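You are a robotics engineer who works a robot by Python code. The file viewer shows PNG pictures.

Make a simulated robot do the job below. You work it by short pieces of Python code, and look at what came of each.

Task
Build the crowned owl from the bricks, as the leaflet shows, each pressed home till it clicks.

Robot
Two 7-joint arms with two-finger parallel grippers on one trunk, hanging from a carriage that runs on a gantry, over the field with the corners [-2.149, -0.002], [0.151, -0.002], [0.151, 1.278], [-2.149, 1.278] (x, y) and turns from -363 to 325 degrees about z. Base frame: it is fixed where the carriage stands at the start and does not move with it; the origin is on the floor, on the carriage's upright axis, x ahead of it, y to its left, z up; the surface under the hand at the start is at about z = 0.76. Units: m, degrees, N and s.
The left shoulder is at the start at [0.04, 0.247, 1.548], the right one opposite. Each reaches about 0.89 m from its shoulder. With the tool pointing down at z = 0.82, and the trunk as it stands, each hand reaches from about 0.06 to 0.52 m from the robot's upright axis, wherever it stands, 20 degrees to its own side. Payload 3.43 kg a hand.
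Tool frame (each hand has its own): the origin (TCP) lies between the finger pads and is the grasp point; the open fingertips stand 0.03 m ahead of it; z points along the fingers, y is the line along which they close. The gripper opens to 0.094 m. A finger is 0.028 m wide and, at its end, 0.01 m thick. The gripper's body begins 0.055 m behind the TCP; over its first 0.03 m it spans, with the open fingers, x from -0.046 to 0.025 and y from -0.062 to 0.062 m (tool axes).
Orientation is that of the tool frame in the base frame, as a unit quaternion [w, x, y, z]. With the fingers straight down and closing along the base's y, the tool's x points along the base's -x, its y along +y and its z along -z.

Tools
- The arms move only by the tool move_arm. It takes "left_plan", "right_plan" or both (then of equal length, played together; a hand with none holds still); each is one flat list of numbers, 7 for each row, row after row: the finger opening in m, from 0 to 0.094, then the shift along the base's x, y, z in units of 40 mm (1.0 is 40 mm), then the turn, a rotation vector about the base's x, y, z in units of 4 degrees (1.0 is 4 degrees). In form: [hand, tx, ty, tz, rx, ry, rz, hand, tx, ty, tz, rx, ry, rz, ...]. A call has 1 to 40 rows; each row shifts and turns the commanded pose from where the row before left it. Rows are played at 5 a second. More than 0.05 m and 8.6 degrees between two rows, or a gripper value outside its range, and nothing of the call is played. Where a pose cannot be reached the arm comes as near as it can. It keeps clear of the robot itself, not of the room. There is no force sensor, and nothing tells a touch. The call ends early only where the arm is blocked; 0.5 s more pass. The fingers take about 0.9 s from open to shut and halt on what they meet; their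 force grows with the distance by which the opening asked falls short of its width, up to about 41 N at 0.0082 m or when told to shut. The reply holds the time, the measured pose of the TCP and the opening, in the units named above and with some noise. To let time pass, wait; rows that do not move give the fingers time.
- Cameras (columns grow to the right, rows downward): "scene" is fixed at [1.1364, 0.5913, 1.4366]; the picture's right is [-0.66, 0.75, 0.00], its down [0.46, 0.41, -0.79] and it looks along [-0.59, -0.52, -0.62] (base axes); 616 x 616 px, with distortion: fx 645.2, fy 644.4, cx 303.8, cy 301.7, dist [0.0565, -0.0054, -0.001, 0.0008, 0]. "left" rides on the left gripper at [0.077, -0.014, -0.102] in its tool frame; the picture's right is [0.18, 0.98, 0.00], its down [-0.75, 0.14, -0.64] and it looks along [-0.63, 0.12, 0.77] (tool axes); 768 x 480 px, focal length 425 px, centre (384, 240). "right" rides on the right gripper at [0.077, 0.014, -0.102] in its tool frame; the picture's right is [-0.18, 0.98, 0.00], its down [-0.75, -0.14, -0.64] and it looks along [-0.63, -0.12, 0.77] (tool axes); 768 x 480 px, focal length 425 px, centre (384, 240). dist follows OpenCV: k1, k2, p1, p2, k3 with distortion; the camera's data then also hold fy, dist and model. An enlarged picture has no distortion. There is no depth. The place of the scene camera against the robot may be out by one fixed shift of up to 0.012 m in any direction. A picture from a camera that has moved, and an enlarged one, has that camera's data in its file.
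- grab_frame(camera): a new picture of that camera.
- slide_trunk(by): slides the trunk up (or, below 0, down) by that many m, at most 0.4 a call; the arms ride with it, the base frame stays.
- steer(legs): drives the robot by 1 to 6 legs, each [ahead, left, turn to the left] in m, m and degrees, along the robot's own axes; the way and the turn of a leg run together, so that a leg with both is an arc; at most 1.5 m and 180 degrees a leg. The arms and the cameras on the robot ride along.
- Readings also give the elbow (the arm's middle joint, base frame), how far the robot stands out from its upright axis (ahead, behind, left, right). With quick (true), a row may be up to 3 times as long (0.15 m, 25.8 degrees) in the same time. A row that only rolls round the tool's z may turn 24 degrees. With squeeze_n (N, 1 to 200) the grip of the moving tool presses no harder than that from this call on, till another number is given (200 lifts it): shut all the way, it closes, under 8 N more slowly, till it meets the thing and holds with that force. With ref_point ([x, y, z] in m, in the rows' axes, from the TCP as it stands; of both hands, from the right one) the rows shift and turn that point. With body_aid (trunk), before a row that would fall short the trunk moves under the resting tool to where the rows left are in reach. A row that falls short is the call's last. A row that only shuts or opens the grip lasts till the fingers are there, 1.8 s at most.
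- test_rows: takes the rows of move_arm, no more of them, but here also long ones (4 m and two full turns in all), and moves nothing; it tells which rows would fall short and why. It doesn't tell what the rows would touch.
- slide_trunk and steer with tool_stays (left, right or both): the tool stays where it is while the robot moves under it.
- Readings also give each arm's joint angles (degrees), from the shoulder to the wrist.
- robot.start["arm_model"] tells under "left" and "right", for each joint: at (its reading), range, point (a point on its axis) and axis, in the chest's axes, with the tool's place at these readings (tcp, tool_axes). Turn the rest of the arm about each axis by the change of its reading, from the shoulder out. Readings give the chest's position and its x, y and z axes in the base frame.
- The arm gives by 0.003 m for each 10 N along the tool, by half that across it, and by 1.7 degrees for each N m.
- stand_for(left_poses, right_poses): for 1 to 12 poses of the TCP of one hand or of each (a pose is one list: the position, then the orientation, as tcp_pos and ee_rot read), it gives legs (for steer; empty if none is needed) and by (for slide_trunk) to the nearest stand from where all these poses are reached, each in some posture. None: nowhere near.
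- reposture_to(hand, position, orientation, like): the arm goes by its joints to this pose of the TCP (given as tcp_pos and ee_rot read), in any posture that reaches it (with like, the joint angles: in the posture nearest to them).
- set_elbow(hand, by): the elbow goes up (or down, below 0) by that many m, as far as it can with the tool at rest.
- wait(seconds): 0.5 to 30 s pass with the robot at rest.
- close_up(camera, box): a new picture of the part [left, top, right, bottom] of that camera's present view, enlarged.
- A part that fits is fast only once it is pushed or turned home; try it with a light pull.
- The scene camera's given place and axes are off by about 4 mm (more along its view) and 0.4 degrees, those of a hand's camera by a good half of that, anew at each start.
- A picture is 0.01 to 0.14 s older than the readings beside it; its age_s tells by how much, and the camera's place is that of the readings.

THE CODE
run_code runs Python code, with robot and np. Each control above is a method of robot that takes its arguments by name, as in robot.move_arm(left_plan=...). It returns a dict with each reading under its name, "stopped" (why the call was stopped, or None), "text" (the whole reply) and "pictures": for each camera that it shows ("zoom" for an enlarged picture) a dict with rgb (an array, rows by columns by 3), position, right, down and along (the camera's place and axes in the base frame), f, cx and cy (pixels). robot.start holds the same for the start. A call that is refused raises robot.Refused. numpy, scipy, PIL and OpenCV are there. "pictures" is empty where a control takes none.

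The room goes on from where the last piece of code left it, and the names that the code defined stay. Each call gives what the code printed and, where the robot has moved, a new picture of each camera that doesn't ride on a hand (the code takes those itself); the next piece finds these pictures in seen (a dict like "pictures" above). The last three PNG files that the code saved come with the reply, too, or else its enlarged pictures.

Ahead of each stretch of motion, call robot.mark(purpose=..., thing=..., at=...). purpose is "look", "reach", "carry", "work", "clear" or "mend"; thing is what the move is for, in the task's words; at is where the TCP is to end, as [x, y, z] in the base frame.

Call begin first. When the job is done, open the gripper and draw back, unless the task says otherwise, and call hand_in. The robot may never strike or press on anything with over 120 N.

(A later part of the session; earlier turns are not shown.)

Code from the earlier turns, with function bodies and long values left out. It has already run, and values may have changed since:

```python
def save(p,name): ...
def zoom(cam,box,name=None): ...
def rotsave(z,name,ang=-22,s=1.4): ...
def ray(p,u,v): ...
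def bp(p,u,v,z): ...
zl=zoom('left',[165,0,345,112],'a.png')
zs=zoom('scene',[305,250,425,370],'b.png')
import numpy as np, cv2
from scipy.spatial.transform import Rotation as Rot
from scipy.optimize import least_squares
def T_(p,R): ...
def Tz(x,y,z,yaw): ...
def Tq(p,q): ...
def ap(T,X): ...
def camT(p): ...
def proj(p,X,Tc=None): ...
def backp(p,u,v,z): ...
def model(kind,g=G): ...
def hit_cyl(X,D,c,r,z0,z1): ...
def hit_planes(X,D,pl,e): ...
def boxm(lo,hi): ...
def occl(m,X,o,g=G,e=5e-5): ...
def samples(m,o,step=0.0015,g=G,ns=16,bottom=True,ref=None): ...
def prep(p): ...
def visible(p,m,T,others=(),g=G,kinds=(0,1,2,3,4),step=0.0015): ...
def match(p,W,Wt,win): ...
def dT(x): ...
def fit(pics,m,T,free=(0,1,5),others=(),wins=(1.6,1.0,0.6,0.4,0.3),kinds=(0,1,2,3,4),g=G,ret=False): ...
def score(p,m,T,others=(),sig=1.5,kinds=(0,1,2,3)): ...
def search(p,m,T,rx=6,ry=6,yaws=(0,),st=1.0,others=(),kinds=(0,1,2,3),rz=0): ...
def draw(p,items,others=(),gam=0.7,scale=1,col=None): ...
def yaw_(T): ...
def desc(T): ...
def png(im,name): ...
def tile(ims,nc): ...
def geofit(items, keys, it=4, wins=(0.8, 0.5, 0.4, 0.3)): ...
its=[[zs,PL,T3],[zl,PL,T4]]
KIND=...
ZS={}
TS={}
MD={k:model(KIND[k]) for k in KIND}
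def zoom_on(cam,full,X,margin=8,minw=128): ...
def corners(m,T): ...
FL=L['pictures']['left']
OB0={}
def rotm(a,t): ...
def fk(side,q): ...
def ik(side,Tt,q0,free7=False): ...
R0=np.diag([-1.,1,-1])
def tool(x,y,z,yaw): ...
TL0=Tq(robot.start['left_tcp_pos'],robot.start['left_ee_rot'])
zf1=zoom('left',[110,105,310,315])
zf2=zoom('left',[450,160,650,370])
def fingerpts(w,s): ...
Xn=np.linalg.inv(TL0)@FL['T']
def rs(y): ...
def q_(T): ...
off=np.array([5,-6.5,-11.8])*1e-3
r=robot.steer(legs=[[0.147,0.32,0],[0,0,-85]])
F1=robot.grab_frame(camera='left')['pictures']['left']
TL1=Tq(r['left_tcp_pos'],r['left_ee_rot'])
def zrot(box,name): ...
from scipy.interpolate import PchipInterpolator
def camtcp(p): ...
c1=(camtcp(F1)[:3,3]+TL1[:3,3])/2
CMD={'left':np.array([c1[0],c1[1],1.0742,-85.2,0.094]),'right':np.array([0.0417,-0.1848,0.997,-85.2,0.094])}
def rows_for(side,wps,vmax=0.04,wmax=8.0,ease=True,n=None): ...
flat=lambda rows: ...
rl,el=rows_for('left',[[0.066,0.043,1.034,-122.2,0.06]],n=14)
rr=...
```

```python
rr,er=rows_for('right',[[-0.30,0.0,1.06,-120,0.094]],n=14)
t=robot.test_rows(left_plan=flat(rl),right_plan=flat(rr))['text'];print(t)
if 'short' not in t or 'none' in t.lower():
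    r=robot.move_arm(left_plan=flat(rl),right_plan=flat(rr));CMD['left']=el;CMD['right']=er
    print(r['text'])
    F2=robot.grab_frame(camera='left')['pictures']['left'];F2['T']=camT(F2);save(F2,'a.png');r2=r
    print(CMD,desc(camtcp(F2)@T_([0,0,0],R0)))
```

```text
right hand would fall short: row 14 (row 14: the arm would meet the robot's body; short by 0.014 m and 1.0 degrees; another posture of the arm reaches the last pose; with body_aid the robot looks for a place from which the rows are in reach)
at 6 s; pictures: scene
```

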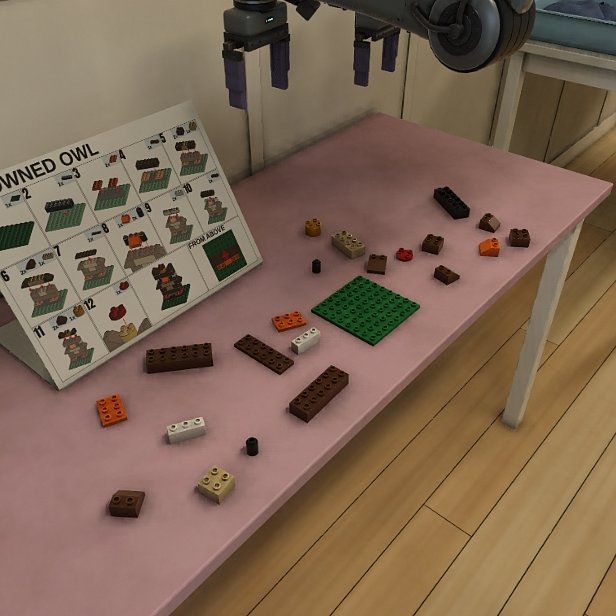

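```python
for w in ([-0.28,-0.02,1.045,-120,0.094],[-0.28,-0.02,1.06,-85.2,0.094],[-0.28,-0.02,1.06,-160,0.094]):
    rr,er=rows_for('right',[w],n=14)
    print(w,robot.test_rows(left_plan=flat(rl),right_plan=flat(rr))['text'])
```

```text
[-0.28, -0.02, 1.045, -120, 0.094] every row is in reach
[-0.28, -0.02, 1.06, -85.2, 0.094] every row is in reach
[-0.28, -0.02, 1.06, -160, 0.094] every row is in reach
at 6 s; pictures: scene
```

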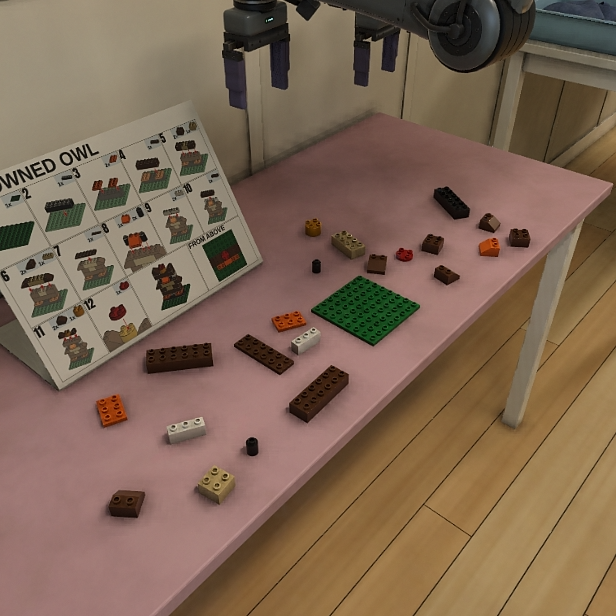

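```python
rr,er=rows_for('right',[[-0.28,-0.02,1.06,-85.2,0.094]],n=14)
rl,el=rows_for('left',[[0.066,0.043,1.01,-122.2,0.06]],n=14)
t=robot.test_rows(left_plan=flat(rl),right_plan=flat(rr))['text'];print(t)
if 'every row' in t:
    r=robot.move_arm(left_plan=flat(rl),right_plan=flat(rr));CMD['left']=el;CMD['right']=er
    print(r['text']);print(r['pictures'].keys())
    F2=robot.grab_frame(camera='left')['pictures']['left'];F2['T']=camT(F2);save(F2,'a.png');r2=r
    print(CMD,desc(camtcp(F2)@T_([0,0,0],R0)))
```

```text
every row is in reach
clock: 9.5
left_tcp_pos: [0.0679, 0.0456, 1.0086]
left_ee_rot: [0.002, 0.876, 0.483, 0.0]
left_grip_width: 0.0642
left_joint angles: [2.4, -3.2, -58.9, 88.9, 4.6, -92.8, 17.2]
left_elbow: [0.3552, 0.263, 1.2134]
right_tcp_pos: [-0.278, -0.0191, 1.059]
right_ee_rot: [0.0, 0.677, 0.736, 0.0]
right_grip_width: 0.0943
right_joint angles: [-5.3, -8.8, 43.8, 111.1, -12.9, -101.5, -31.7]
right_elbow: [-0.063, 0.2652, 1.2105]
left joints allow a turn about the tool's z of: [140.0, -120.0]
right joints allow a turn about the tool's z of: [10.0, -110.0]
trunk travel left (down, up): [-0.781, 0.0]
robot x, y, heading: [0.1541, 0.3174, -85.2]
stands out: [0.351, 0.094, 0.312, 0.518]
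chest position: [0.1513, 0.316, 1.5467]
chest axes: [[0.0838, -0.9965, 0.0], [0.9965, 0.0838, 0.0], [0.0, 0.0, 1.0]]
dict_keys([])
{'left': array([   0.066,    0.043,    1.01 , -122.2  ,    0.06 ]), 'right': array([ -0.28 ,  -0.02 ,   1.06 , -85.2  ,   0.094])} xyz(mm) 65.99 45.66 1008.58 yaw -122.39 pitch 0.03 roll 0.06
at 10 s; pictures: scene, a.png
```

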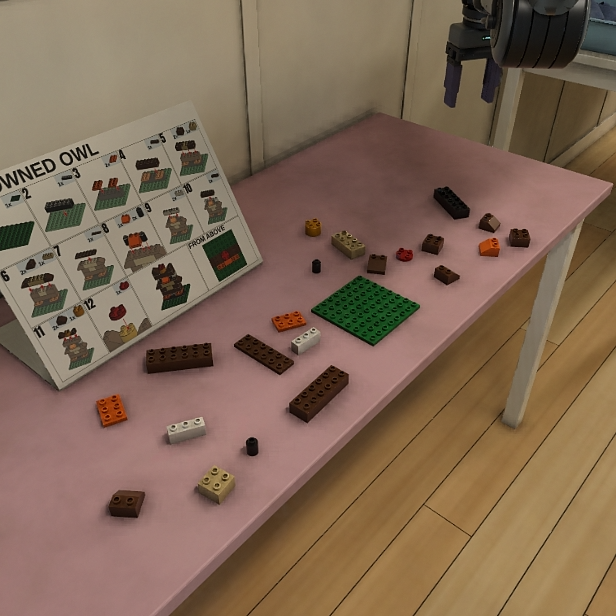

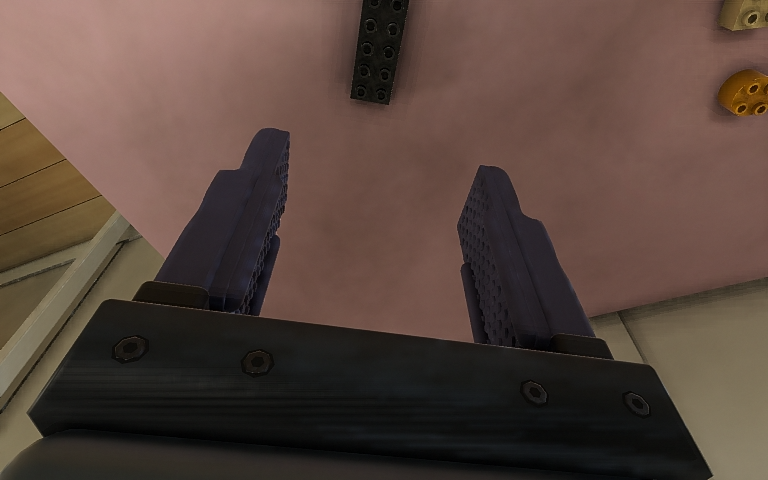

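```python
LOG=[]
def snap(r,tag):
    F=robot.grab_frame(camera='left')['pictures']['left'];F['T']=camT(F)
    e=dict(tag=tag,cmd=CMD['left'].copy(),tcp=Tq(r['left_tcp_pos'],r['left_ee_rot']),cam=F['T'].copy(),w=r['left_grip_width'],q=r['left_joint angles'],F=F,Z={})
    LOG.append(e);x=np.linalg.inv(e['tcp'])@e['cam']
    print(tag,'cmd',e['cmd'][:3]*1e3,round(e['cmd'][3],2),'| read-cmd',((e['tcp'][:3,3]-e['cmd'][:3])*1e3).round(2),desc(e['tcp']@T_([0,0,0],R0)).split('yaw')[1],'| w',e['w'],'| cam in tool',(x[:3,3]*1e3).round(2),'stopped',r['stopped'])
    return e
e2=snap(r2,'over black, high')
TB={}
for k in TS: TB[k]=TS[k].copy();TB[k][:3,3]+=off
for k in ['black26','yel','tan24']:
    e2['Z'][k]=zoom_on('left',e2['F'],corners(MD[k],TB[k]),margin=15)
e2['Z']['f1']=zoom('left',[200,115,328,250]);e2['Z']['f2']=zoom('left',[420,150,548,280])
r3=robot.slide_trunk(by=-0.162);print(r3['text'])
CMD['left'][2]-=0.162;CMD['right'][2]-=0.162
e3=snap(r3,'over black');save(e3['F'],'a.png')
```

```text
over black, high cmd [  66.   43. 1010.] -122.2 | read-cmd [ 1.9  2.6 -1.4]  -122.26 pitch -0.11 roll 0.20 | w 0.0642 | cam in tool [  75.82  -15.22 -102.2 ] stopped None
clock: 12.1
left_tcp_pos: [0.0672, 0.0442, 0.8477]
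left_ee_rot: [0.002, 0.876, 0.483, 0.0]
left_grip_width: 0.0599
left_joint angles: [2.6, -3.2, -59.5, 88.8, 7.7, -92.9, 14.8]
left_elbow: [0.3562, 0.2597, 1.0527]
right_tcp_pos: [-0.2781, -0.019, 0.8979]
right_ee_rot: [0.0, 0.677, 0.736, 0.0]
right_grip_width: 0.0943
right_joint angles: [-5.2, -9.0, 44.2, 111.2, -14.1, -101.6, -31.1]
right_elbow: [-0.063, 0.2677, 1.0456]
trunk travel left (down, up): [-0.619, 0.162]
robot x, y, heading: [0.1541, 0.3174, -85.2]
stands out: [0.351, 0.094, 0.312, 0.517]
chest position: [0.1504, 0.3157, 1.3874]
chest axes: [[0.0838, -0.9965, 0.0], [0.9965, 0.0838, 0.0], [0.0, 0.0, 1.0]]
over black cmd [ 66.  43. 848.] -122.2 | read-cmd [ 1.2  1.2 -0.3]  -122.26 pitch -0.11 roll 0.20 | w 0.0599 | cam in tool [  76.81  -13.48 -101.6 ] stopped None
at 12 s; pictures: scene, a.png
```

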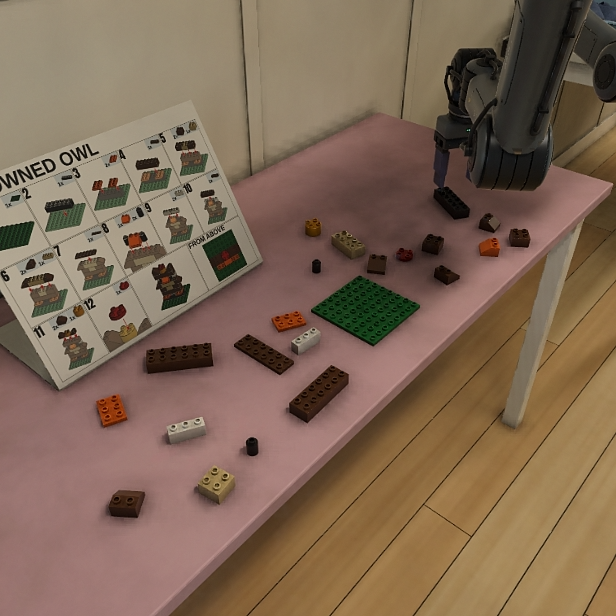

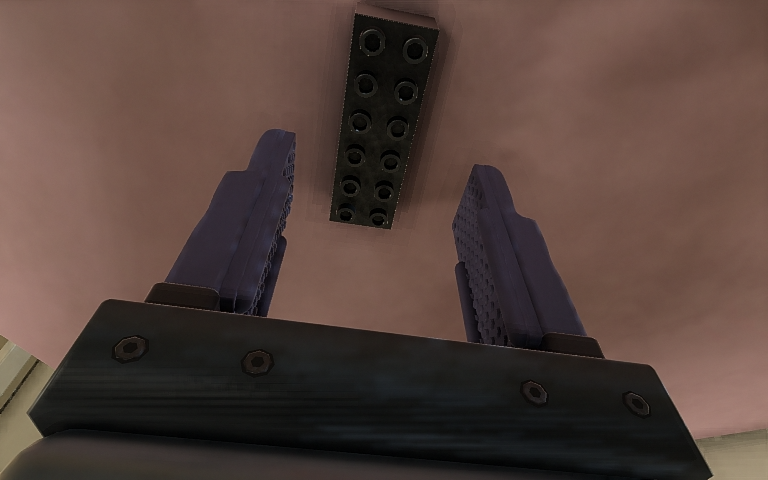

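```python
e3['Z']['black26']=zoom_on('left',e3['F'],corners(MD['black26'],TB['black26']),margin=10)
e3['Z']['f1']=zoom('left',[200,120,360,220+0]);e3['Z']['f1b']=zoom('left',[200,160,360,260]);e3['Z']['f2']=zoom('left',[400,155,560,255])
for e in(e2,e3):
    for z in e['Z'].values(): z['T']=camT(z)
def big(z,s=2,gam=.5): return cv2.resize((255*(z['rgb']/255.)**gam).astype(np.uint8),None,fx=s,fy=s,interpolation=cv2.INTER_CUBIC)
png(big(e3['Z']['f1']),'a.png');png(big(e3['Z']['f2']),'b.png')
OBS=[]
ims=[]
for e,k in((e2,'black26'),(e2,'yel'),(e2,'tan24'),(e3,'black26')):
    z=e['Z'][k];T=TB[k].copy();T[2,3]=0.7597
    T=search(z,MD[k],T,8,8,st=.7);T,info=fit([z],MD[k],T,free=(0,1,2,5),wins=(1.5,1,.7,.5,.4));print(k,desc(T),info)
    OBS.append((e,k,z,T));ims.append(draw(z,[(MD[k],T)],gam=.5))
png(tile(ims,2),'c.png')
```

```text
black26 xyz(mm) 61.57 38.31 760.56 yaw 57.96 pitch 0.00 roll 0.00 {'n': 487, 'good': 0.9, 'med': 0.34}
yel xyz(mm) 319.54 -110.57 763.79 yaw 65.73 pitch 0.00 roll 0.00 {'n': 187, 'good': 0.8, 'med': 0.3}
tan24 xyz(mm) 322.43 -23.96 762.27 yaw 74.33 pitch 0.00 roll 0.00 {'n': 95, 'good': 0.85, 'med': 0.23}
black26 xyz(mm) 62.28 38.23 760.63 yaw 58.11 pitch 0.00 roll 0.00 {'n': 699, 'good': 0.84, 'med': 0.34}
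at 12 s; pictures: a.png, b.png, c.png
```

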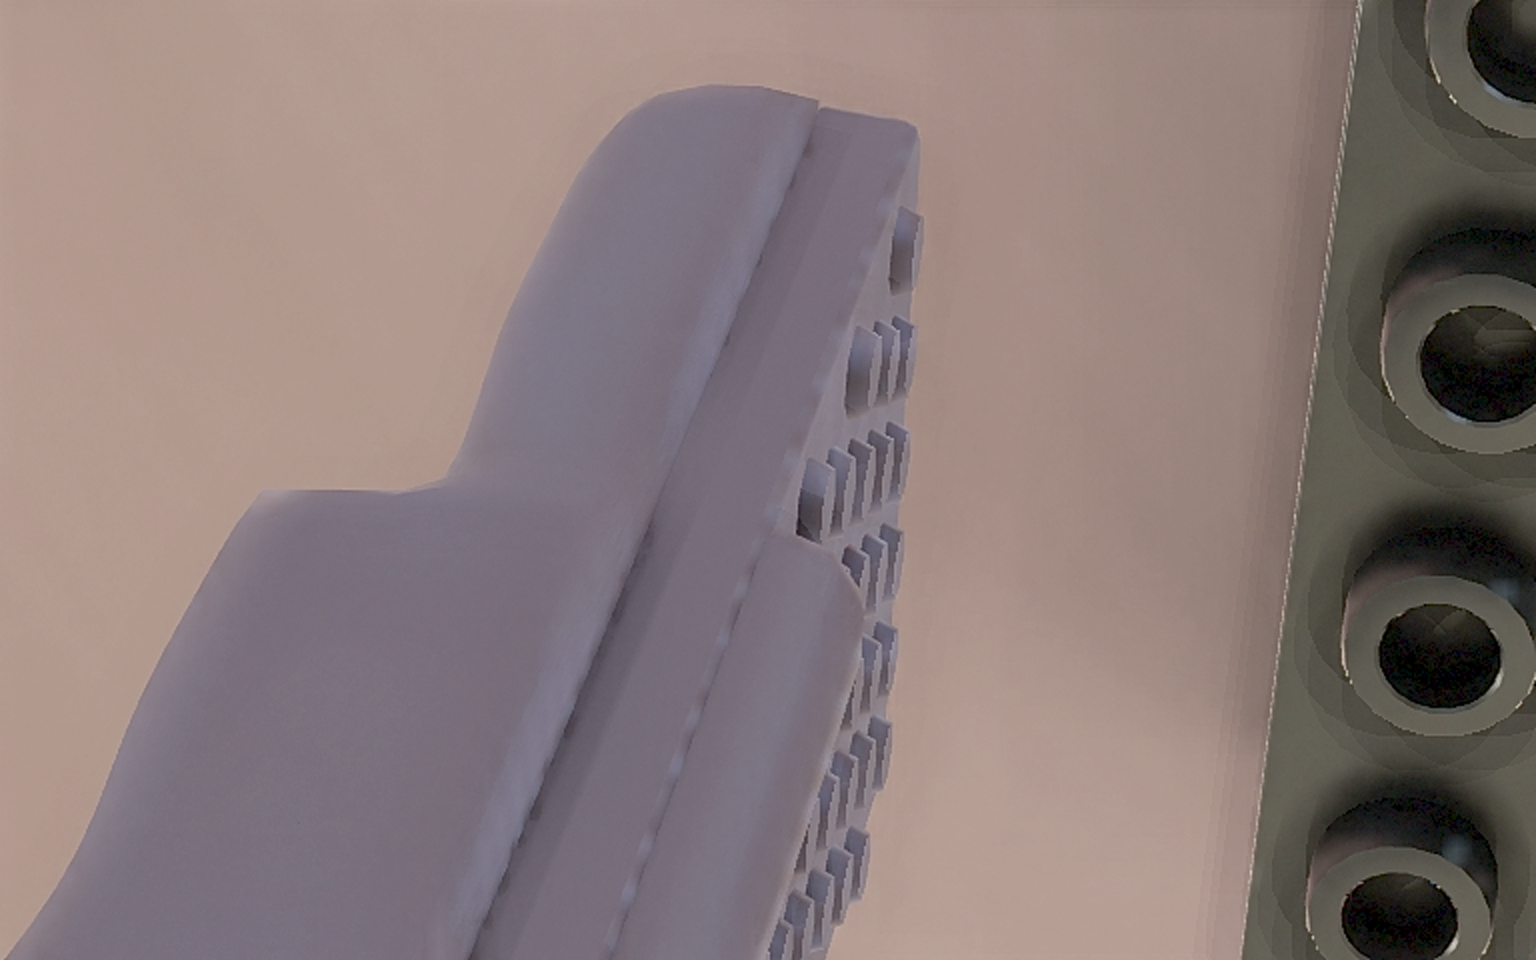

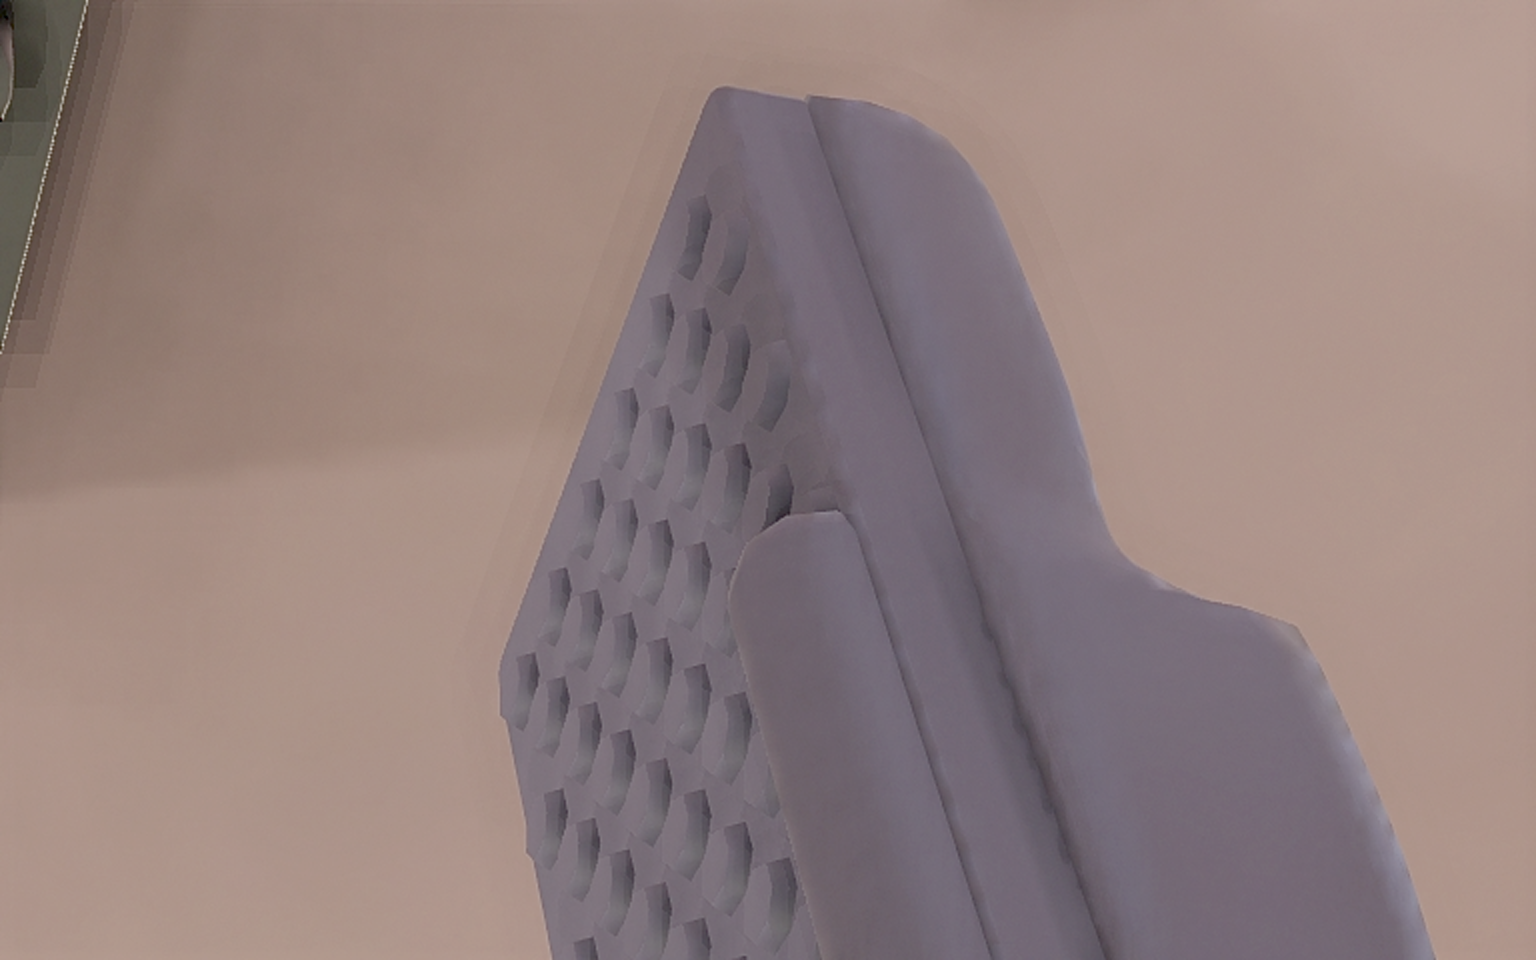

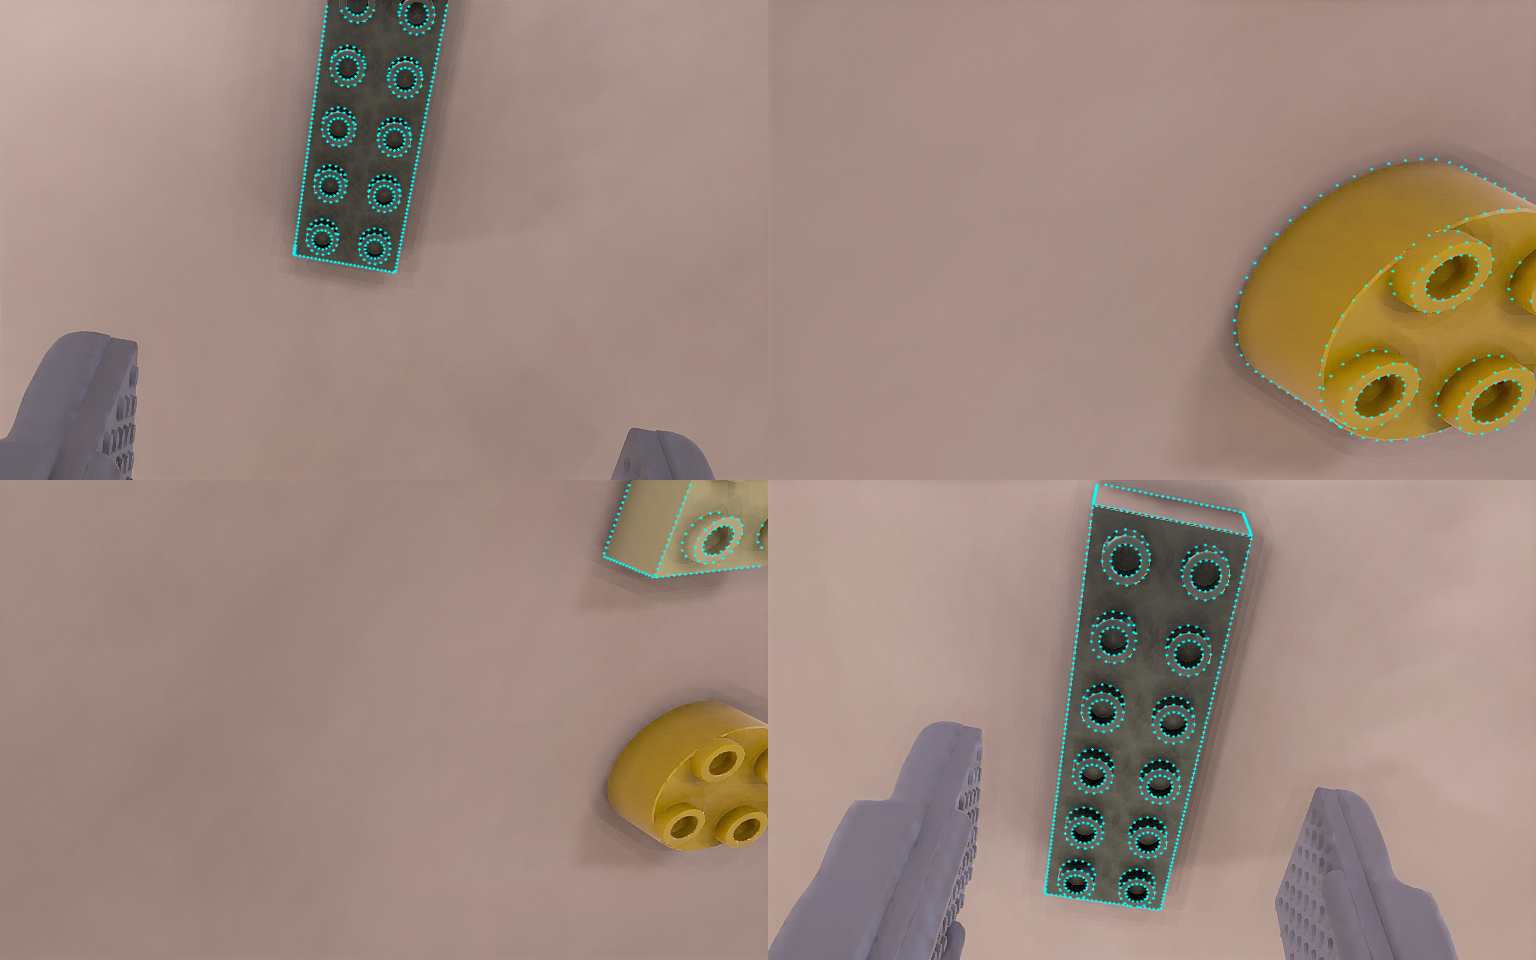

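```python
# nominal mount = mean of the given ones
Xs=[np.linalg.inv(TL0)@FL['T'],np.linalg.inv(TL1)@F1['T']]+[np.linalg.inv(e['tcp'])@e['cam'] for e in LOG]
Xn=T_([0.077,-0.014,-0.102],Rot.from_matrix([x[:3,:3] for x in Xs]).mean().as_matrix())
fobs=[(zf1,.0941,[.014,-1],(922,86)),(zf1,.0941,[-.014,-1],(928,405)),(zf2,.0941,[.014,1],(634,55)),(zf2,.0941,[-.014,1],(511,328)),
      (e3['Z']['f1'],.0599,[.014,-1],(919,123)),(e3['Z']['f2'],.0599,[.014,1],(713,85)),(e3['Z']['f2'],.0599,[-.014,1],(497,672))]
e0=dict(tag='start',cmd=np.array([.4787,.227,1.0742,0,.094]),tcp=TL0,cam=FL['T'].copy(),F=FL,Z={})
def meantool(e):
    c=e['cam']@np.linalg.inv(Xn);return T_((c[:3,3]+e['tcp'][:3,3])/2,Rot.from_matrix([c[:3,:3],e['tcp'][:3,:3]]).mean().as_matrix())
# edge matches, kept once: (stop, brick, picture, model points, image points, normals, weights)
def edges(p,k,T,others=(),wmm=.4,nmax=250):
    m=MD[k];X,Tn,K,v=visible(p,m,T,list(others)+p.get('occ',[]));sc=p['f']/np.linalg.norm(p['T'][:3,3]-T[:3,3])*1e-3
    q,n,w=match(p,ap(T,X[v]),Tn[v]@T[:3,:3].T,max(1.5,wmm*sc));i=np.where(w>.3)[0]
    if len(i)>nmax: i=np.sort(np.random.RandomState(0).choice(i,nmax,replace=False))
    return dict(k=k,p={a:p[a] for a in('f','cx','cy')},X=X[v][i],q=q[i],n=n[i],w=w[i])
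ED=[]
for k in TS: d=edges(ZS[k],k,TS[k],nmax=600 if k=='plate' else 200);d['e']=None;ED.append(d)
for k in ['oplA','b26A','tan22','whB']: z,T=OB0['left',k];d=edges(z,k,T);d['e']=e0;ED.append(d)
d=edges(zl,'plate',its[1][2]);d['e']=e0;ED.append(d)
for e,k,z,T in OBS: d=edges(z,k,T);d['e']=e;ED.append(d)
Sc0=zs['T'].copy()
def bundle(verbose=True):
    ks=list(TB);es=[]
    for d in ED:
        if d['e'] is not None and not any(d['e'] is x for x in es): es.append(d['e'])
    Tm=[meantool(e) for e in es];nb=len(ks);o1=15;o2=o1+3*nb
    def unpack(y):
        X=T_(y[:3]*1e-3,np.eye(3))@Xn@dT([0,0,0,*y[3:6]]);Sc=T_(y[6:9]*1e-3,np.eye(3))@Sc0@dT([0,0,0,*y[9:12]]);zt=.756+y[12]*1e-3
        B={k:Tz(TB[k][0,3]+y[o1+3*i]*1e-3,TB[k][1,3]+y[o1+3*i+1]*1e-3,zt,yaw_(TB[k])+y[o1+3*i+2]) for i,k in enumerate(ks)}
        return X,Sc,zt,B,[Tm[i]@dT(y[o2+6*i:o2+6*i+6]) for i in range(len(es))]
    ie=[None if d['e'] is None else [d['e'] is x for x in es].index(True) for d in ED]
    def res(y):
        X,Sc,zt,B,Tt=unpack(y);o=[]
        for d,i in zip(ED,ie):
            e=((proj(d['p'],ap(B[d['k']],d['X']),Sc if i is None else Tt[i]@X)-d['q'])*d['n']).sum(1)*d['w']/0.6
            o.append(np.sign(e)*np.sqrt(np.log1p(e*e))*.4)
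        for z,w,(x,s),uv in fobs: o.append((proj(z,np.array([x*(1+y[14]/14),s*(w/2+y[13]*1e-3),.03]),X)-(np.array(uv)-.5)/2)/2)
        o+=[y[:3]/3,y[3:6]/.3,y[6:9]/10,y[9:12]/.5,y[13:15]/np.array([1,.5]),y[o1:o2]/100,(y[o2:].reshape(-1,6)/np.array([.55,.55,.55,.08,.08,.08])).ravel()]
        return np.concatenate(o)
    y0=np.zeros(o2+6*len(es));y0[:15]=Y0
    r=least_squares(res,y0,max_nfev=25);y=r.x;sd=np.sqrt(np.diag(np.linalg.inv(r.jac.T@r.jac)))
    if verbose:
        print('mount',y[:6].round(2),'+-',sd[:6].round(2));print('scene',y[6:12].round(2),'+-',sd[6:12].round(2));print('table',756+y[12],sd[12],'finger',y[13:15],sd[13:15]);print(y[o2:].reshape(-1,6).round(2))
    return unpack(y),y
Y0=np.zeros(15);Y0[:3]=[3,0,3.5];Y0[6:9]=off*1e3
(XC,SC,ZT,TBn,Tts),y=bundle()
for k in TBn: print(k,desc(TBn[k]))
```

```text
mount [ 3.62  0.86  1.69  0.2  -0.23 -0.17] +- [0.4  0.23 0.6  0.07 0.08 0.07]
scene [ 2.41 -4.98 -6.58 -0.07 -0.13  0.07] +- [0.82 1.35 0.92 0.03 0.06 0.05]
table 758.7491086206177 0.7018226376923236 finger [ 0.7587 -0.2871] [0.1721 0.1079]
[[ 0.01  0.24 -0.04 -0.02  0.01  0.  ]
 [-0.34  0.38  0.01  0.02 -0.02  0.  ]
 [ 0.15 -0.26  0.01 -0.    0.02  0.02]]
black26 xyz(mm) 64.09 42.07 758.75 yaw 58.03 pitch 0.00 roll 0.00
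slopeA xyz(mm) 83.81 140.42 758.75 yaw 98.20 pitch 0.00 roll 0.00
b22A xyz(mm) 97.67 208.52 758.75 yaw 34.65 pitch 0.00 roll 0.00
oslope xyz(mm) 162.05 181.29 758.75 yaw -54.70 pitch 0.00 roll 0.00
b22B xyz(mm) 220.78 98.04 758.75 yaw 13.81 pitch 0.00 roll 0.00
slopeB xyz(mm) 282.99 166.94 758.75 yaw 168.59 pitch 0.00 roll 0.00
red xyz(mm) 277.48 73.65 758.75 yaw 17.79 pitch 0.00 roll 0.00
slopeC xyz(mm) 341.08 58.41 758.75 yaw 29.76 pitch 0.00 roll 0.00
tan24 xyz(mm) 324.97 -20.17 758.75 yaw 74.56 pitch 0.00 roll 0.00
yel xyz(mm) 323.02 -107.71 758.75 yaw 65.70 pitch 0.00 roll 0.00
eyeA xyz(mm) 417.31 -19.06 758.75 yaw -12.46 pitch 0.00 roll 0.00
plate xyz(mm) 448.63 114.45 758.75 yaw -0.51 pitch 0.00 roll 0.00
oplA xyz(mm) 556.50 41.37 758.75 yaw 153.68 pitch 0.00 roll 0.00
whA xyz(mm) 579.69 97.96 758.75 yaw 175.04 pitch 0.00 roll 0.00
bpl xyz(mm) 638.22 63.74 758.75 yaw 90.57 pitch 0.00 roll 0.00
b26A xyz(mm) 649.18 184.34 758.75 yaw 2.53 pitch 0.00 roll 0.00
b26B xyz(mm) 731.61 -18.53 758.75 yaw 141.01 pitch 0.00 roll 0.00
oplB xyz(mm) 857.25 -14.13 758.75 yaw 67.06 pitch 0.00 roll 0.00
whB xyz(mm) 816.56 95.67 758.75 yaw 151.38 pitch 0.00 roll 0.00
eyeB xyz(mm) 778.95 180.17 758.75 yaw -6.40 pitch 0.00 roll 0.00
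tan22 xyz(mm) 848.01 188.30 758.75 yaw 9.32 pitch 0.00 roll 0.00
slopeD xyz(mm) 932.40 124.73 758.75 yaw -143.49 pitch 0.00 roll 0.00
at 12 s; pictures: none, as the robot has not moved
```

```python
TB=TBn;Y0=y[:15].copy()
print('actual-cmd',[((T[:3,3]-e['cmd'][:3])*1e3).round(2) for T,e in zip(Tts[1:],(e2,e3))],[desc(T@T_([0,0,0],R0)) for T in Tts])
OFFS=np.array([1.0,1.4,-0.5])*1e-3
def go(rows,end,tag,test=False,**kw):
    if test:
        t=robot.test_rows(left_plan=flat(rows))['text']
        if 'every row' not in t: raise RuntimeError(t)
    r=robot.move_arm(left_plan=flat(rows),**kw);CMD['left']=np.array(end,float)
    if r['stopped']: print(r['text'])
    e=snap(r,tag);e['r']=r;return e
def plan(*segs):
    # each seg: (waypoints, kwargs) or a number (a row that only sets the grip)
    keep=CMD['left'].copy();rows=[]
    for s in segs:
        if isinstance(s,(int,float)): rows.append([float(s),0,0,0,0,0,0]);CMD['left'][4]=s
        else:
            rr,end=rows_for('left',s[0],**(s[1] if len(s)>1 else {}));rows+=rr;CMD['left']=end.copy()
    end=CMD['left'].copy();CMD['left']=keep;return rows,end
g=TB['black26'][:3,3]+[0,0,.0365]-OFFS
robot.mark(purpose='reach',thing='black 2x6 brick',at=[float(v) for v in g])
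e4=go(*plan(([[*g,yaw_(TB['black26'])-180+.1,0.048]],dict(vmax=.02)),0.0),'grip black')
print(e4['r']['text'])
save(e4['F'],'a.png');z=zoom('scene',[400,150,502,252],'b.png')
```

```text
actual-cmd [array([ 1.14,  2.02, -1.34]), array([ 1.21,  1.28, -0.54])] ['xyz(mm) 478.76 226.65 1073.74 yaw 0.01 pitch -0.03 roll -0.04', 'xyz(mm) 67.14 45.02 1008.66 yaw -122.32 pitch -0.11 roll 0.17', 'xyz(mm) 67.21 44.28 847.46 yaw -122.27 pitch -0.08 roll 0.17']
grip black cmd [ 63.0852  40.6691 795.7491] -121.87 | read-cmd [1.31 1.73 0.55]  -121.85 pitch 0.20 roll 0.11 | w 0.0001 | cam in tool [  74.92  -15.27 -101.37] stopped None
clock: 14.4
left_tcp_pos: [0.0644, 0.0424, 0.7963]
left_ee_rot: [0.0, 0.874, 0.486, 0.002]
left_grip_width: 0.0001
left_joint angles: [2.7, -5.5, -58.4, 78.2, 7.3, -84.5, 14.7]
left_elbow: [0.3451, 0.2604, 1.054]
right_tcp_pos: [-0.2779, -0.0179, 0.8974]
right_ee_rot: [0.0, 0.677, 0.736, 0.0]
right_grip_width: 0.0943
right_joint angles: [-5.2, -9.0, 44.1, 111.1, -14.0, -101.5, -31.0]
right_elbow: [-0.063, 0.2677, 1.0456]
left joints allow a turn about the tool's z of: [320.0, -50.0]
trunk travel left (down, up): [-0.619, 0.162]
robot x, y, heading: [0.1541, 0.3174, -85.2]
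stands out: [0.351, 0.094, 0.309, 0.517]
chest position: [0.1504, 0.3157, 1.3873]
chest axes: [[0.0838, -0.9965, 0.0], [0.9965, 0.0838, 0.0], [0.0, 0.0, 1.0]]
at 14 s; pictures: scene, a.png, b.png
```

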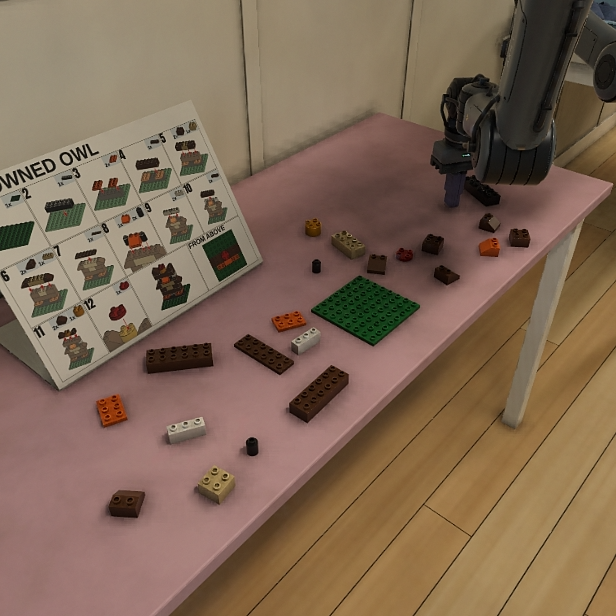

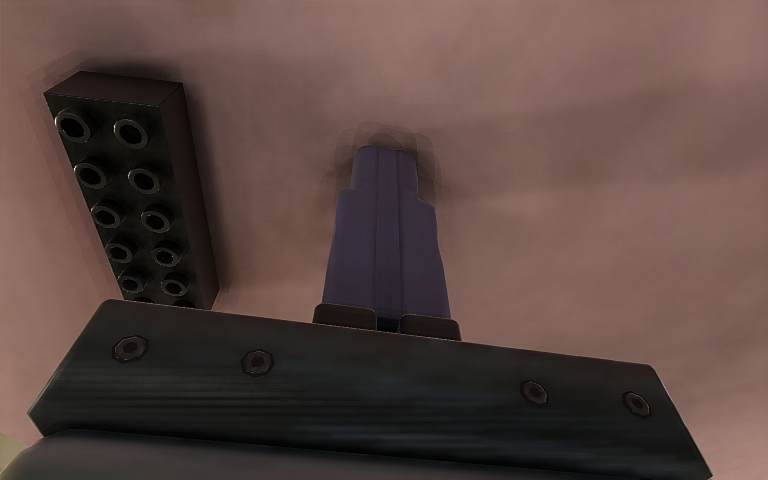

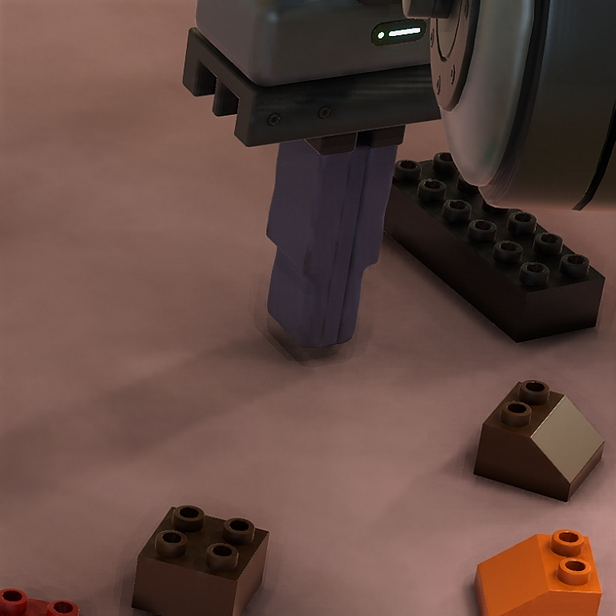

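```python
def scene_zoom(X,size=102):
    Sf=dict(f=645.2,cx=303.8,cy=301.7,T=SC);uv=proj(Sf,np.array(X,float))
    c=uv-[303.8,301.7];r2_=(c@c)/645**2;u,v=np.array([303.8,301.7])+c*(1+.0565*r2_)
    l=float(np.clip(u-size/2,0,616-size));t=float(np.clip(v-size/2,0,616-size))
    z=robot.close_up(camera='scene',box=[l,t,l+size,t+size])['pictures']['zoom'];z['T']=SC;return z
def hand_zoom(e,X,margin=10,minw=128):
    F=dict(e['F']);F['T']=e.get('Tt',meantool(e))@XC
    z=zoom_on('left',F,X,margin,minw);z['T']=F['T'];return z
Tt=meantool(e4);F=dict(e4['F']);F['T']=Tt@XC;F.pop('lg',None)
c=(backp(F,72,125,ZT+.0233)+backp(F,131,132,ZT+.0233))/2;c2=(backp(F,132,282,ZT+.0233)+backp(F,174,286,ZT+.0233))/2
d=(c2-c)/np.linalg.norm(c2-c);print(np.linalg.norm(c2-c))
T=Tz(*(c+d*.04)[:2],ZT,np.degrees(np.arctan2(-d[1],-d[0])))
z=hand_zoom(e4,corners(MD['black26'],T));T,info=fit([z],MD['black26'],T,free=(0,1,2,5));print(desc(T),info)
print('in tool',desc(np.linalg.inv(Tt@T_([0,0,0],R0))@T));print('old in tool',desc(np.linalg.inv(Tt@T_([0,0,0],R0))@TB['black26']))
Tblack=T;e4['Z']['black26']=z
png(draw(z,[(MD['black26'],T)],gam=.5),'a.png')
zz=scene_zoom(Tt[:3,3]);im=big(zz,2,.6)
for s in(-1,1):
    for u in proj(zz,ap(Tt,fingerpts(0,s)))*2+.5: cv2.circle(im,(int(u[0]),int(u[1])),1,(0,255,255),-1)
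png(im,'b.png')
z=zoom('left',[320,130,460,230]);png(big(z),'c.png');e4['Z']['f']=z
keep=CMD['left'].copy();CMD['left']=e3['cmd'].copy();print(np.array(plan(([[*g,-121.87,0.048]],dict(vmax=.02)),0.0)[0]));CMD['left']=keep
```

```text
0.06398821715172023
xyz(mm) -19.64 61.15 759.44 yaw 61.80 pitch 0.00 roll 0.00 {'n': 771, 'good': 0.79, 'med': 0.32}
in tool xyz(mm) 27.43 -80.78 -36.32 yaw -176.37 pitch 0.17 roll 0.14
old in tool xyz(mm) -0.52 0.41 -37.27 yaw 179.86 pitch 0.18 roll 0.12
[[ 0.058  -0.0121 -0.0097 -0.2177  0.      0.      0.0137]
 [ 0.054  -0.0243 -0.0194 -0.4354  0.      0.      0.0275]
 [ 0.05   -0.0243 -0.0194 -0.4354  0.      0.      0.0275]
 [ 0.048  -0.0121 -0.0097 -0.2177  0.      0.      0.0137]
 [ 0.      0.      0.      0.      0.      0.      0.    ]]
at 14 s; pictures: a.png, b.png, c.png
```

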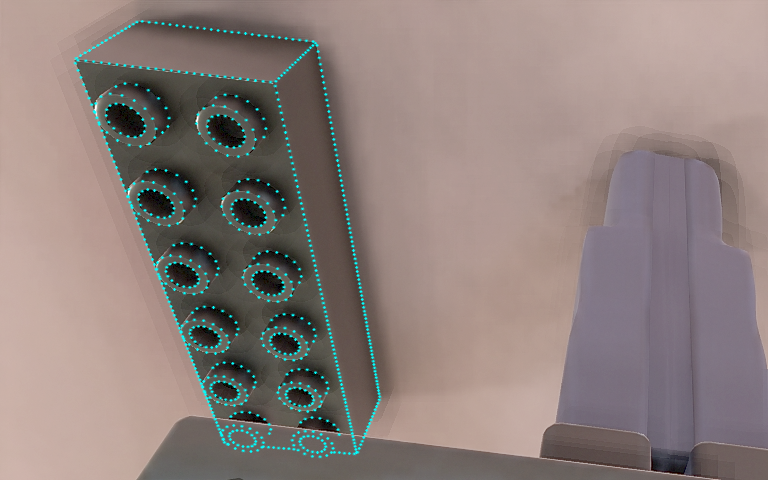

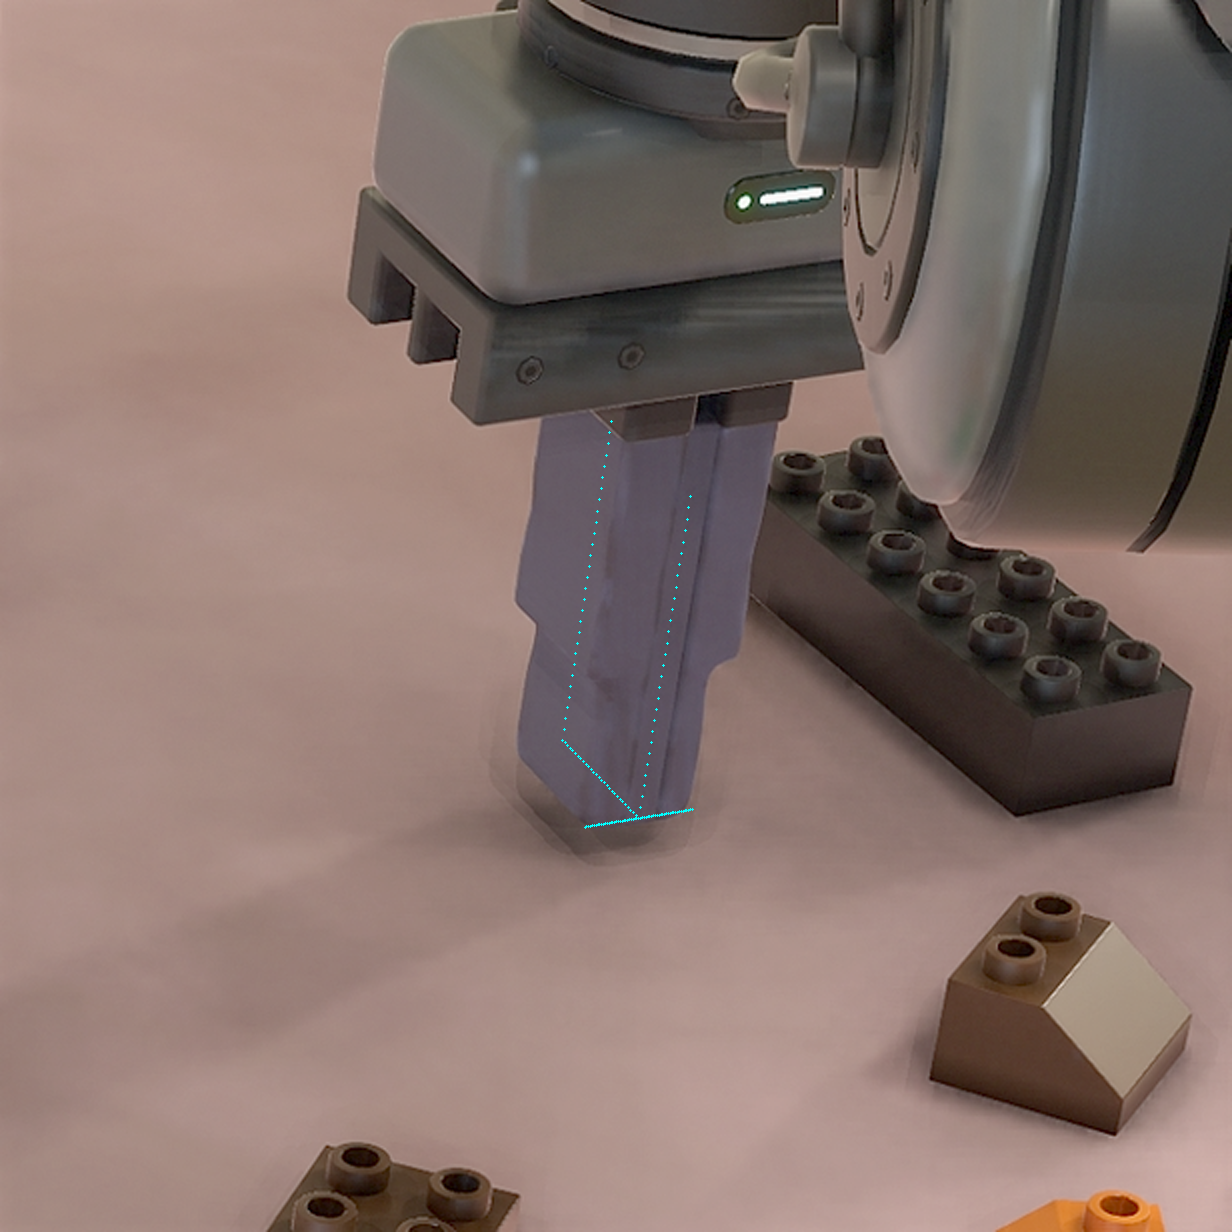

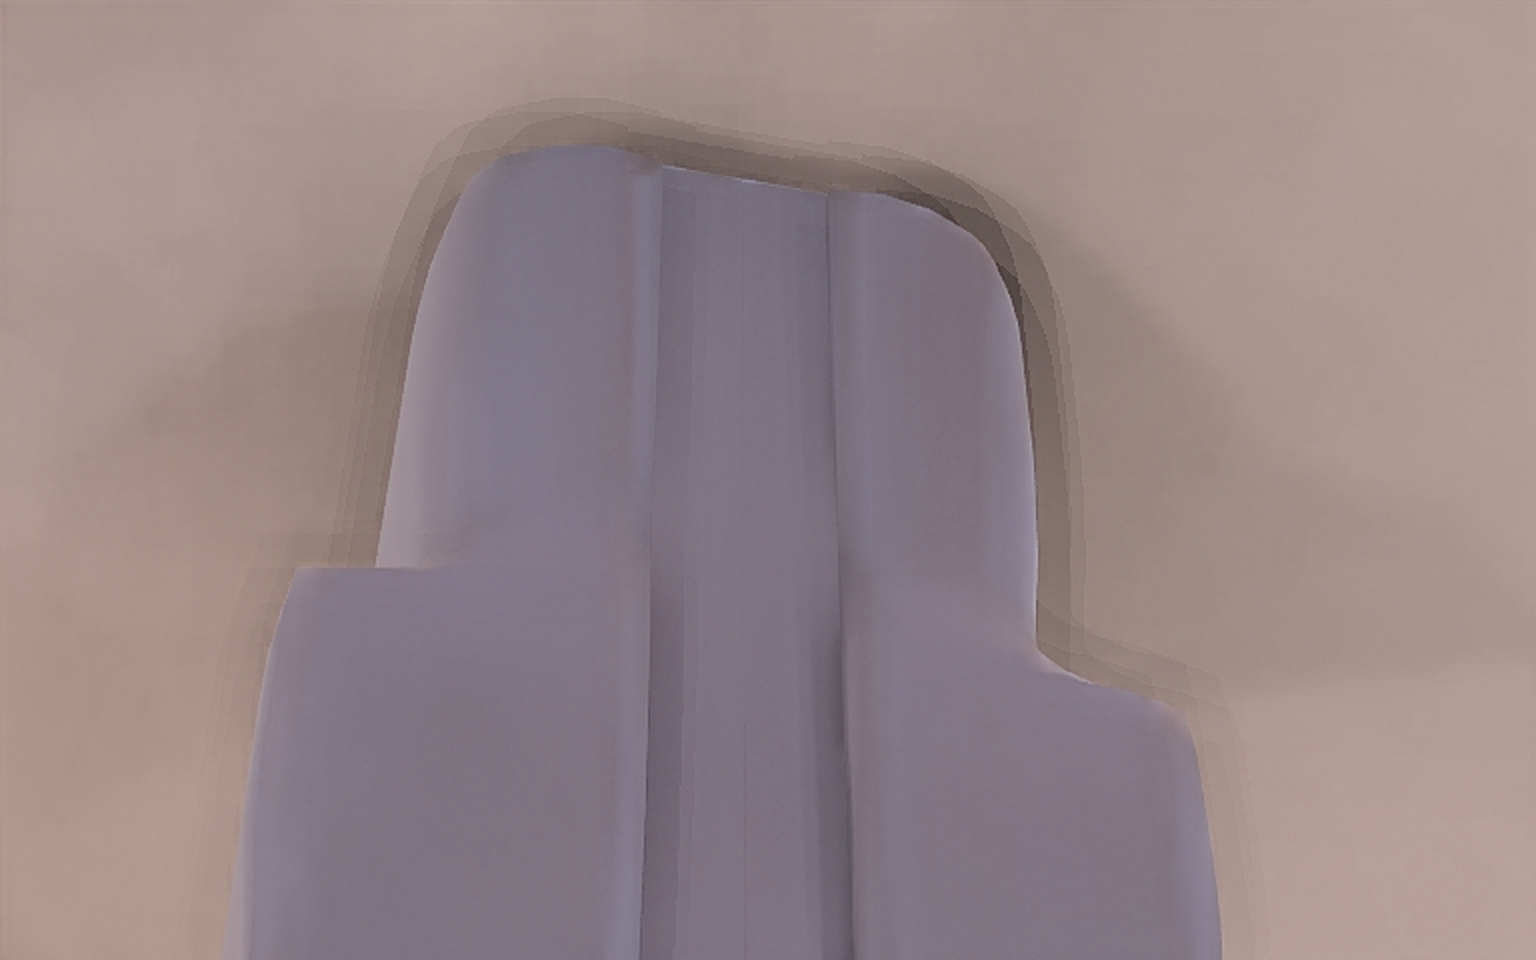

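```python
TB['black26']=Tz(*Tblack[:2,3],ZT,yaw_(Tblack))
g=TB['black26'][:3,3]+[0,0,.0365]-OFFS;yw=yaw_(TB['black26'])-180
robot.mark(purpose='mend',thing='black 2x6 brick',at=[float(v) for v in g])
c=CMD['left']
rows,end=plan(([[c[0]-.005,c[1],c[2]+.03,c[3],0.05],[g[0]+.005,g[1],g[2]+.035,yw,0.05],[g[0],g[1],g[2]+.025,yw,0.05]],dict(vmax=.025)))
for r_ in rows: r_[0]=0.05
e5=go(rows,end,'over black again',test=True)
def measure(e,k,T=None,free=(0,1,2,5),sr=3,others=(),wins=(1.2,.8,.5,.4)):
    T=TB[k] if T is None else T
    z=hand_zoom(e,corners(MD[k],T));Tt=e.get('Tt',meantool(e));w=e['w']
    z['occ']=hand_occ(Tt,w)
    if sr: T=search(z,MD[k],T,sr,sr,st=.5,others=others)
    if KIND[k][1]==1: free=tuple(f for f in free if f!=5)
    T,info=fit([z],MD[k],T,free=free,others=others,wins=wins);e['Z'][k]=z
    return T,info,z
def hand_occ(Tt,w):
    o=[(boxm([-.03,-.06,-.1],[.0215,.06,-.0555]),Tt)]
    for s in(-1,1):
        a,b=sorted([s*(w/2-.0003),s*(w/2+.0115)]);o.append((boxm([-.0147,a,-.06],[.0147,b,.0307]),Tt))
        a,b=sorted([s*(w/2-.003),s*(w/2+.017)]);o.append((boxm([-.0147,a,-.06],[.0147,b,.008]),Tt))
    return o
T,info,z=measure(e5,'black26');print(desc(T),info);png(draw(z,[(MD['black26'],T)],gam=.5),'a.png')
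print('in tool',desc(np.linalg.inv(meantool(e5)@T_([0,0,0],R0))@T));save(e5['F'],'b.png')
```

```text
Traceback (most recent call last):
  File "code30", line 8, in <module>
    e5=go(rows,end,'over black again',test=True)
  File "code28", line 8, in go
    if 'every row' not in t: raise RuntimeError(t)
                             ^^^^^^^^^^^^^^^^^^^^^
RuntimeError: left hand would fall short: row 5, 6 (row 5: the arm would meet the robot's body; short by 0.011 m and 0.0 degrees; the last pose is in reach with the trunk moved by -0.1 m; with body_aid the robot looks for a place from which the rows are in reach)
at 14 s; pictures: scene
```

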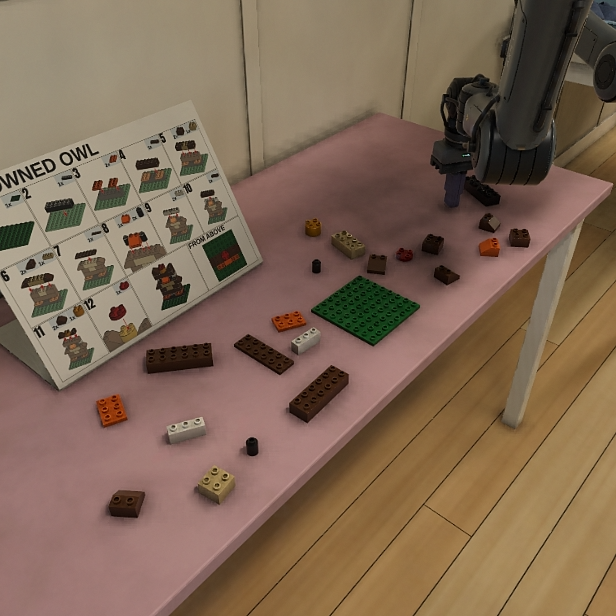

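```python
def pose7(x,y,z,yw): return [float(x),float(y),float(z),*q_(tool(0,0,0,yw))]
ps=[pose7(*g,yw),pose7(g[0],g[1],g[2]+.04,yw)]
print(robot.stand_for(left_poses=ps)['text'])
ps2=ps+[pose7(*TB['slopeD'][:2,3],.79,-143),pose7(*TB['oplB'][:2,3],.79,-23),pose7(*TB['b22A'][:2,3],.79,-145),pose7(.4486,.114,.93,0),pose7(.4486,.114,.93,-180),pose7(.4486,.114,.92,-90)]
print(robot.stand_for(left_poses=ps2)['text'])
for nm,w in [('slopeD',[.932,.125,.79,-143]),('oplB',[.857,-.014,.79,-23]),('b22A',[.098,.208,.79,-145]),('slopeA',[.084,.14,.79,-82]),('oslope',[.162,.181,.79,-55]),('slopeB',[.283,.167,.79,-11]),('top0',[.4486,.114,.98,0]),('top180',[.4486,.114,.98,-180]),('beak',[.4486,.13,.92,-90])]:
    rows,end=plan(([[.2,.06,.85,-122,.05],[.44,.1,.85,-122,.05]],{}),([[w[0],w[1],.85,w[3],.05]],{}),([[*w,.05]],{}))
    print(nm,len(rows),robot.test_rows(left_plan=flat(rows))['text'])
```

```text
legs: [[0.075, -0.075, 0.0]]
by: 0.0
legs: [[-0.0817, 0.0067, 0.0]]
by: -0.3
slopeD 27 every row is in reach
oplB 27 every row is in reach
b22A 23 every row is in reach
slopeA 23 every row is in reach
oslope 23 every row is in reach
slopeB 28 every row is in reach
top0 33 every row is in reach
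top180 25 every row is in reach
beak 19 every row is in reach
at 14 s; pictures: scene
```

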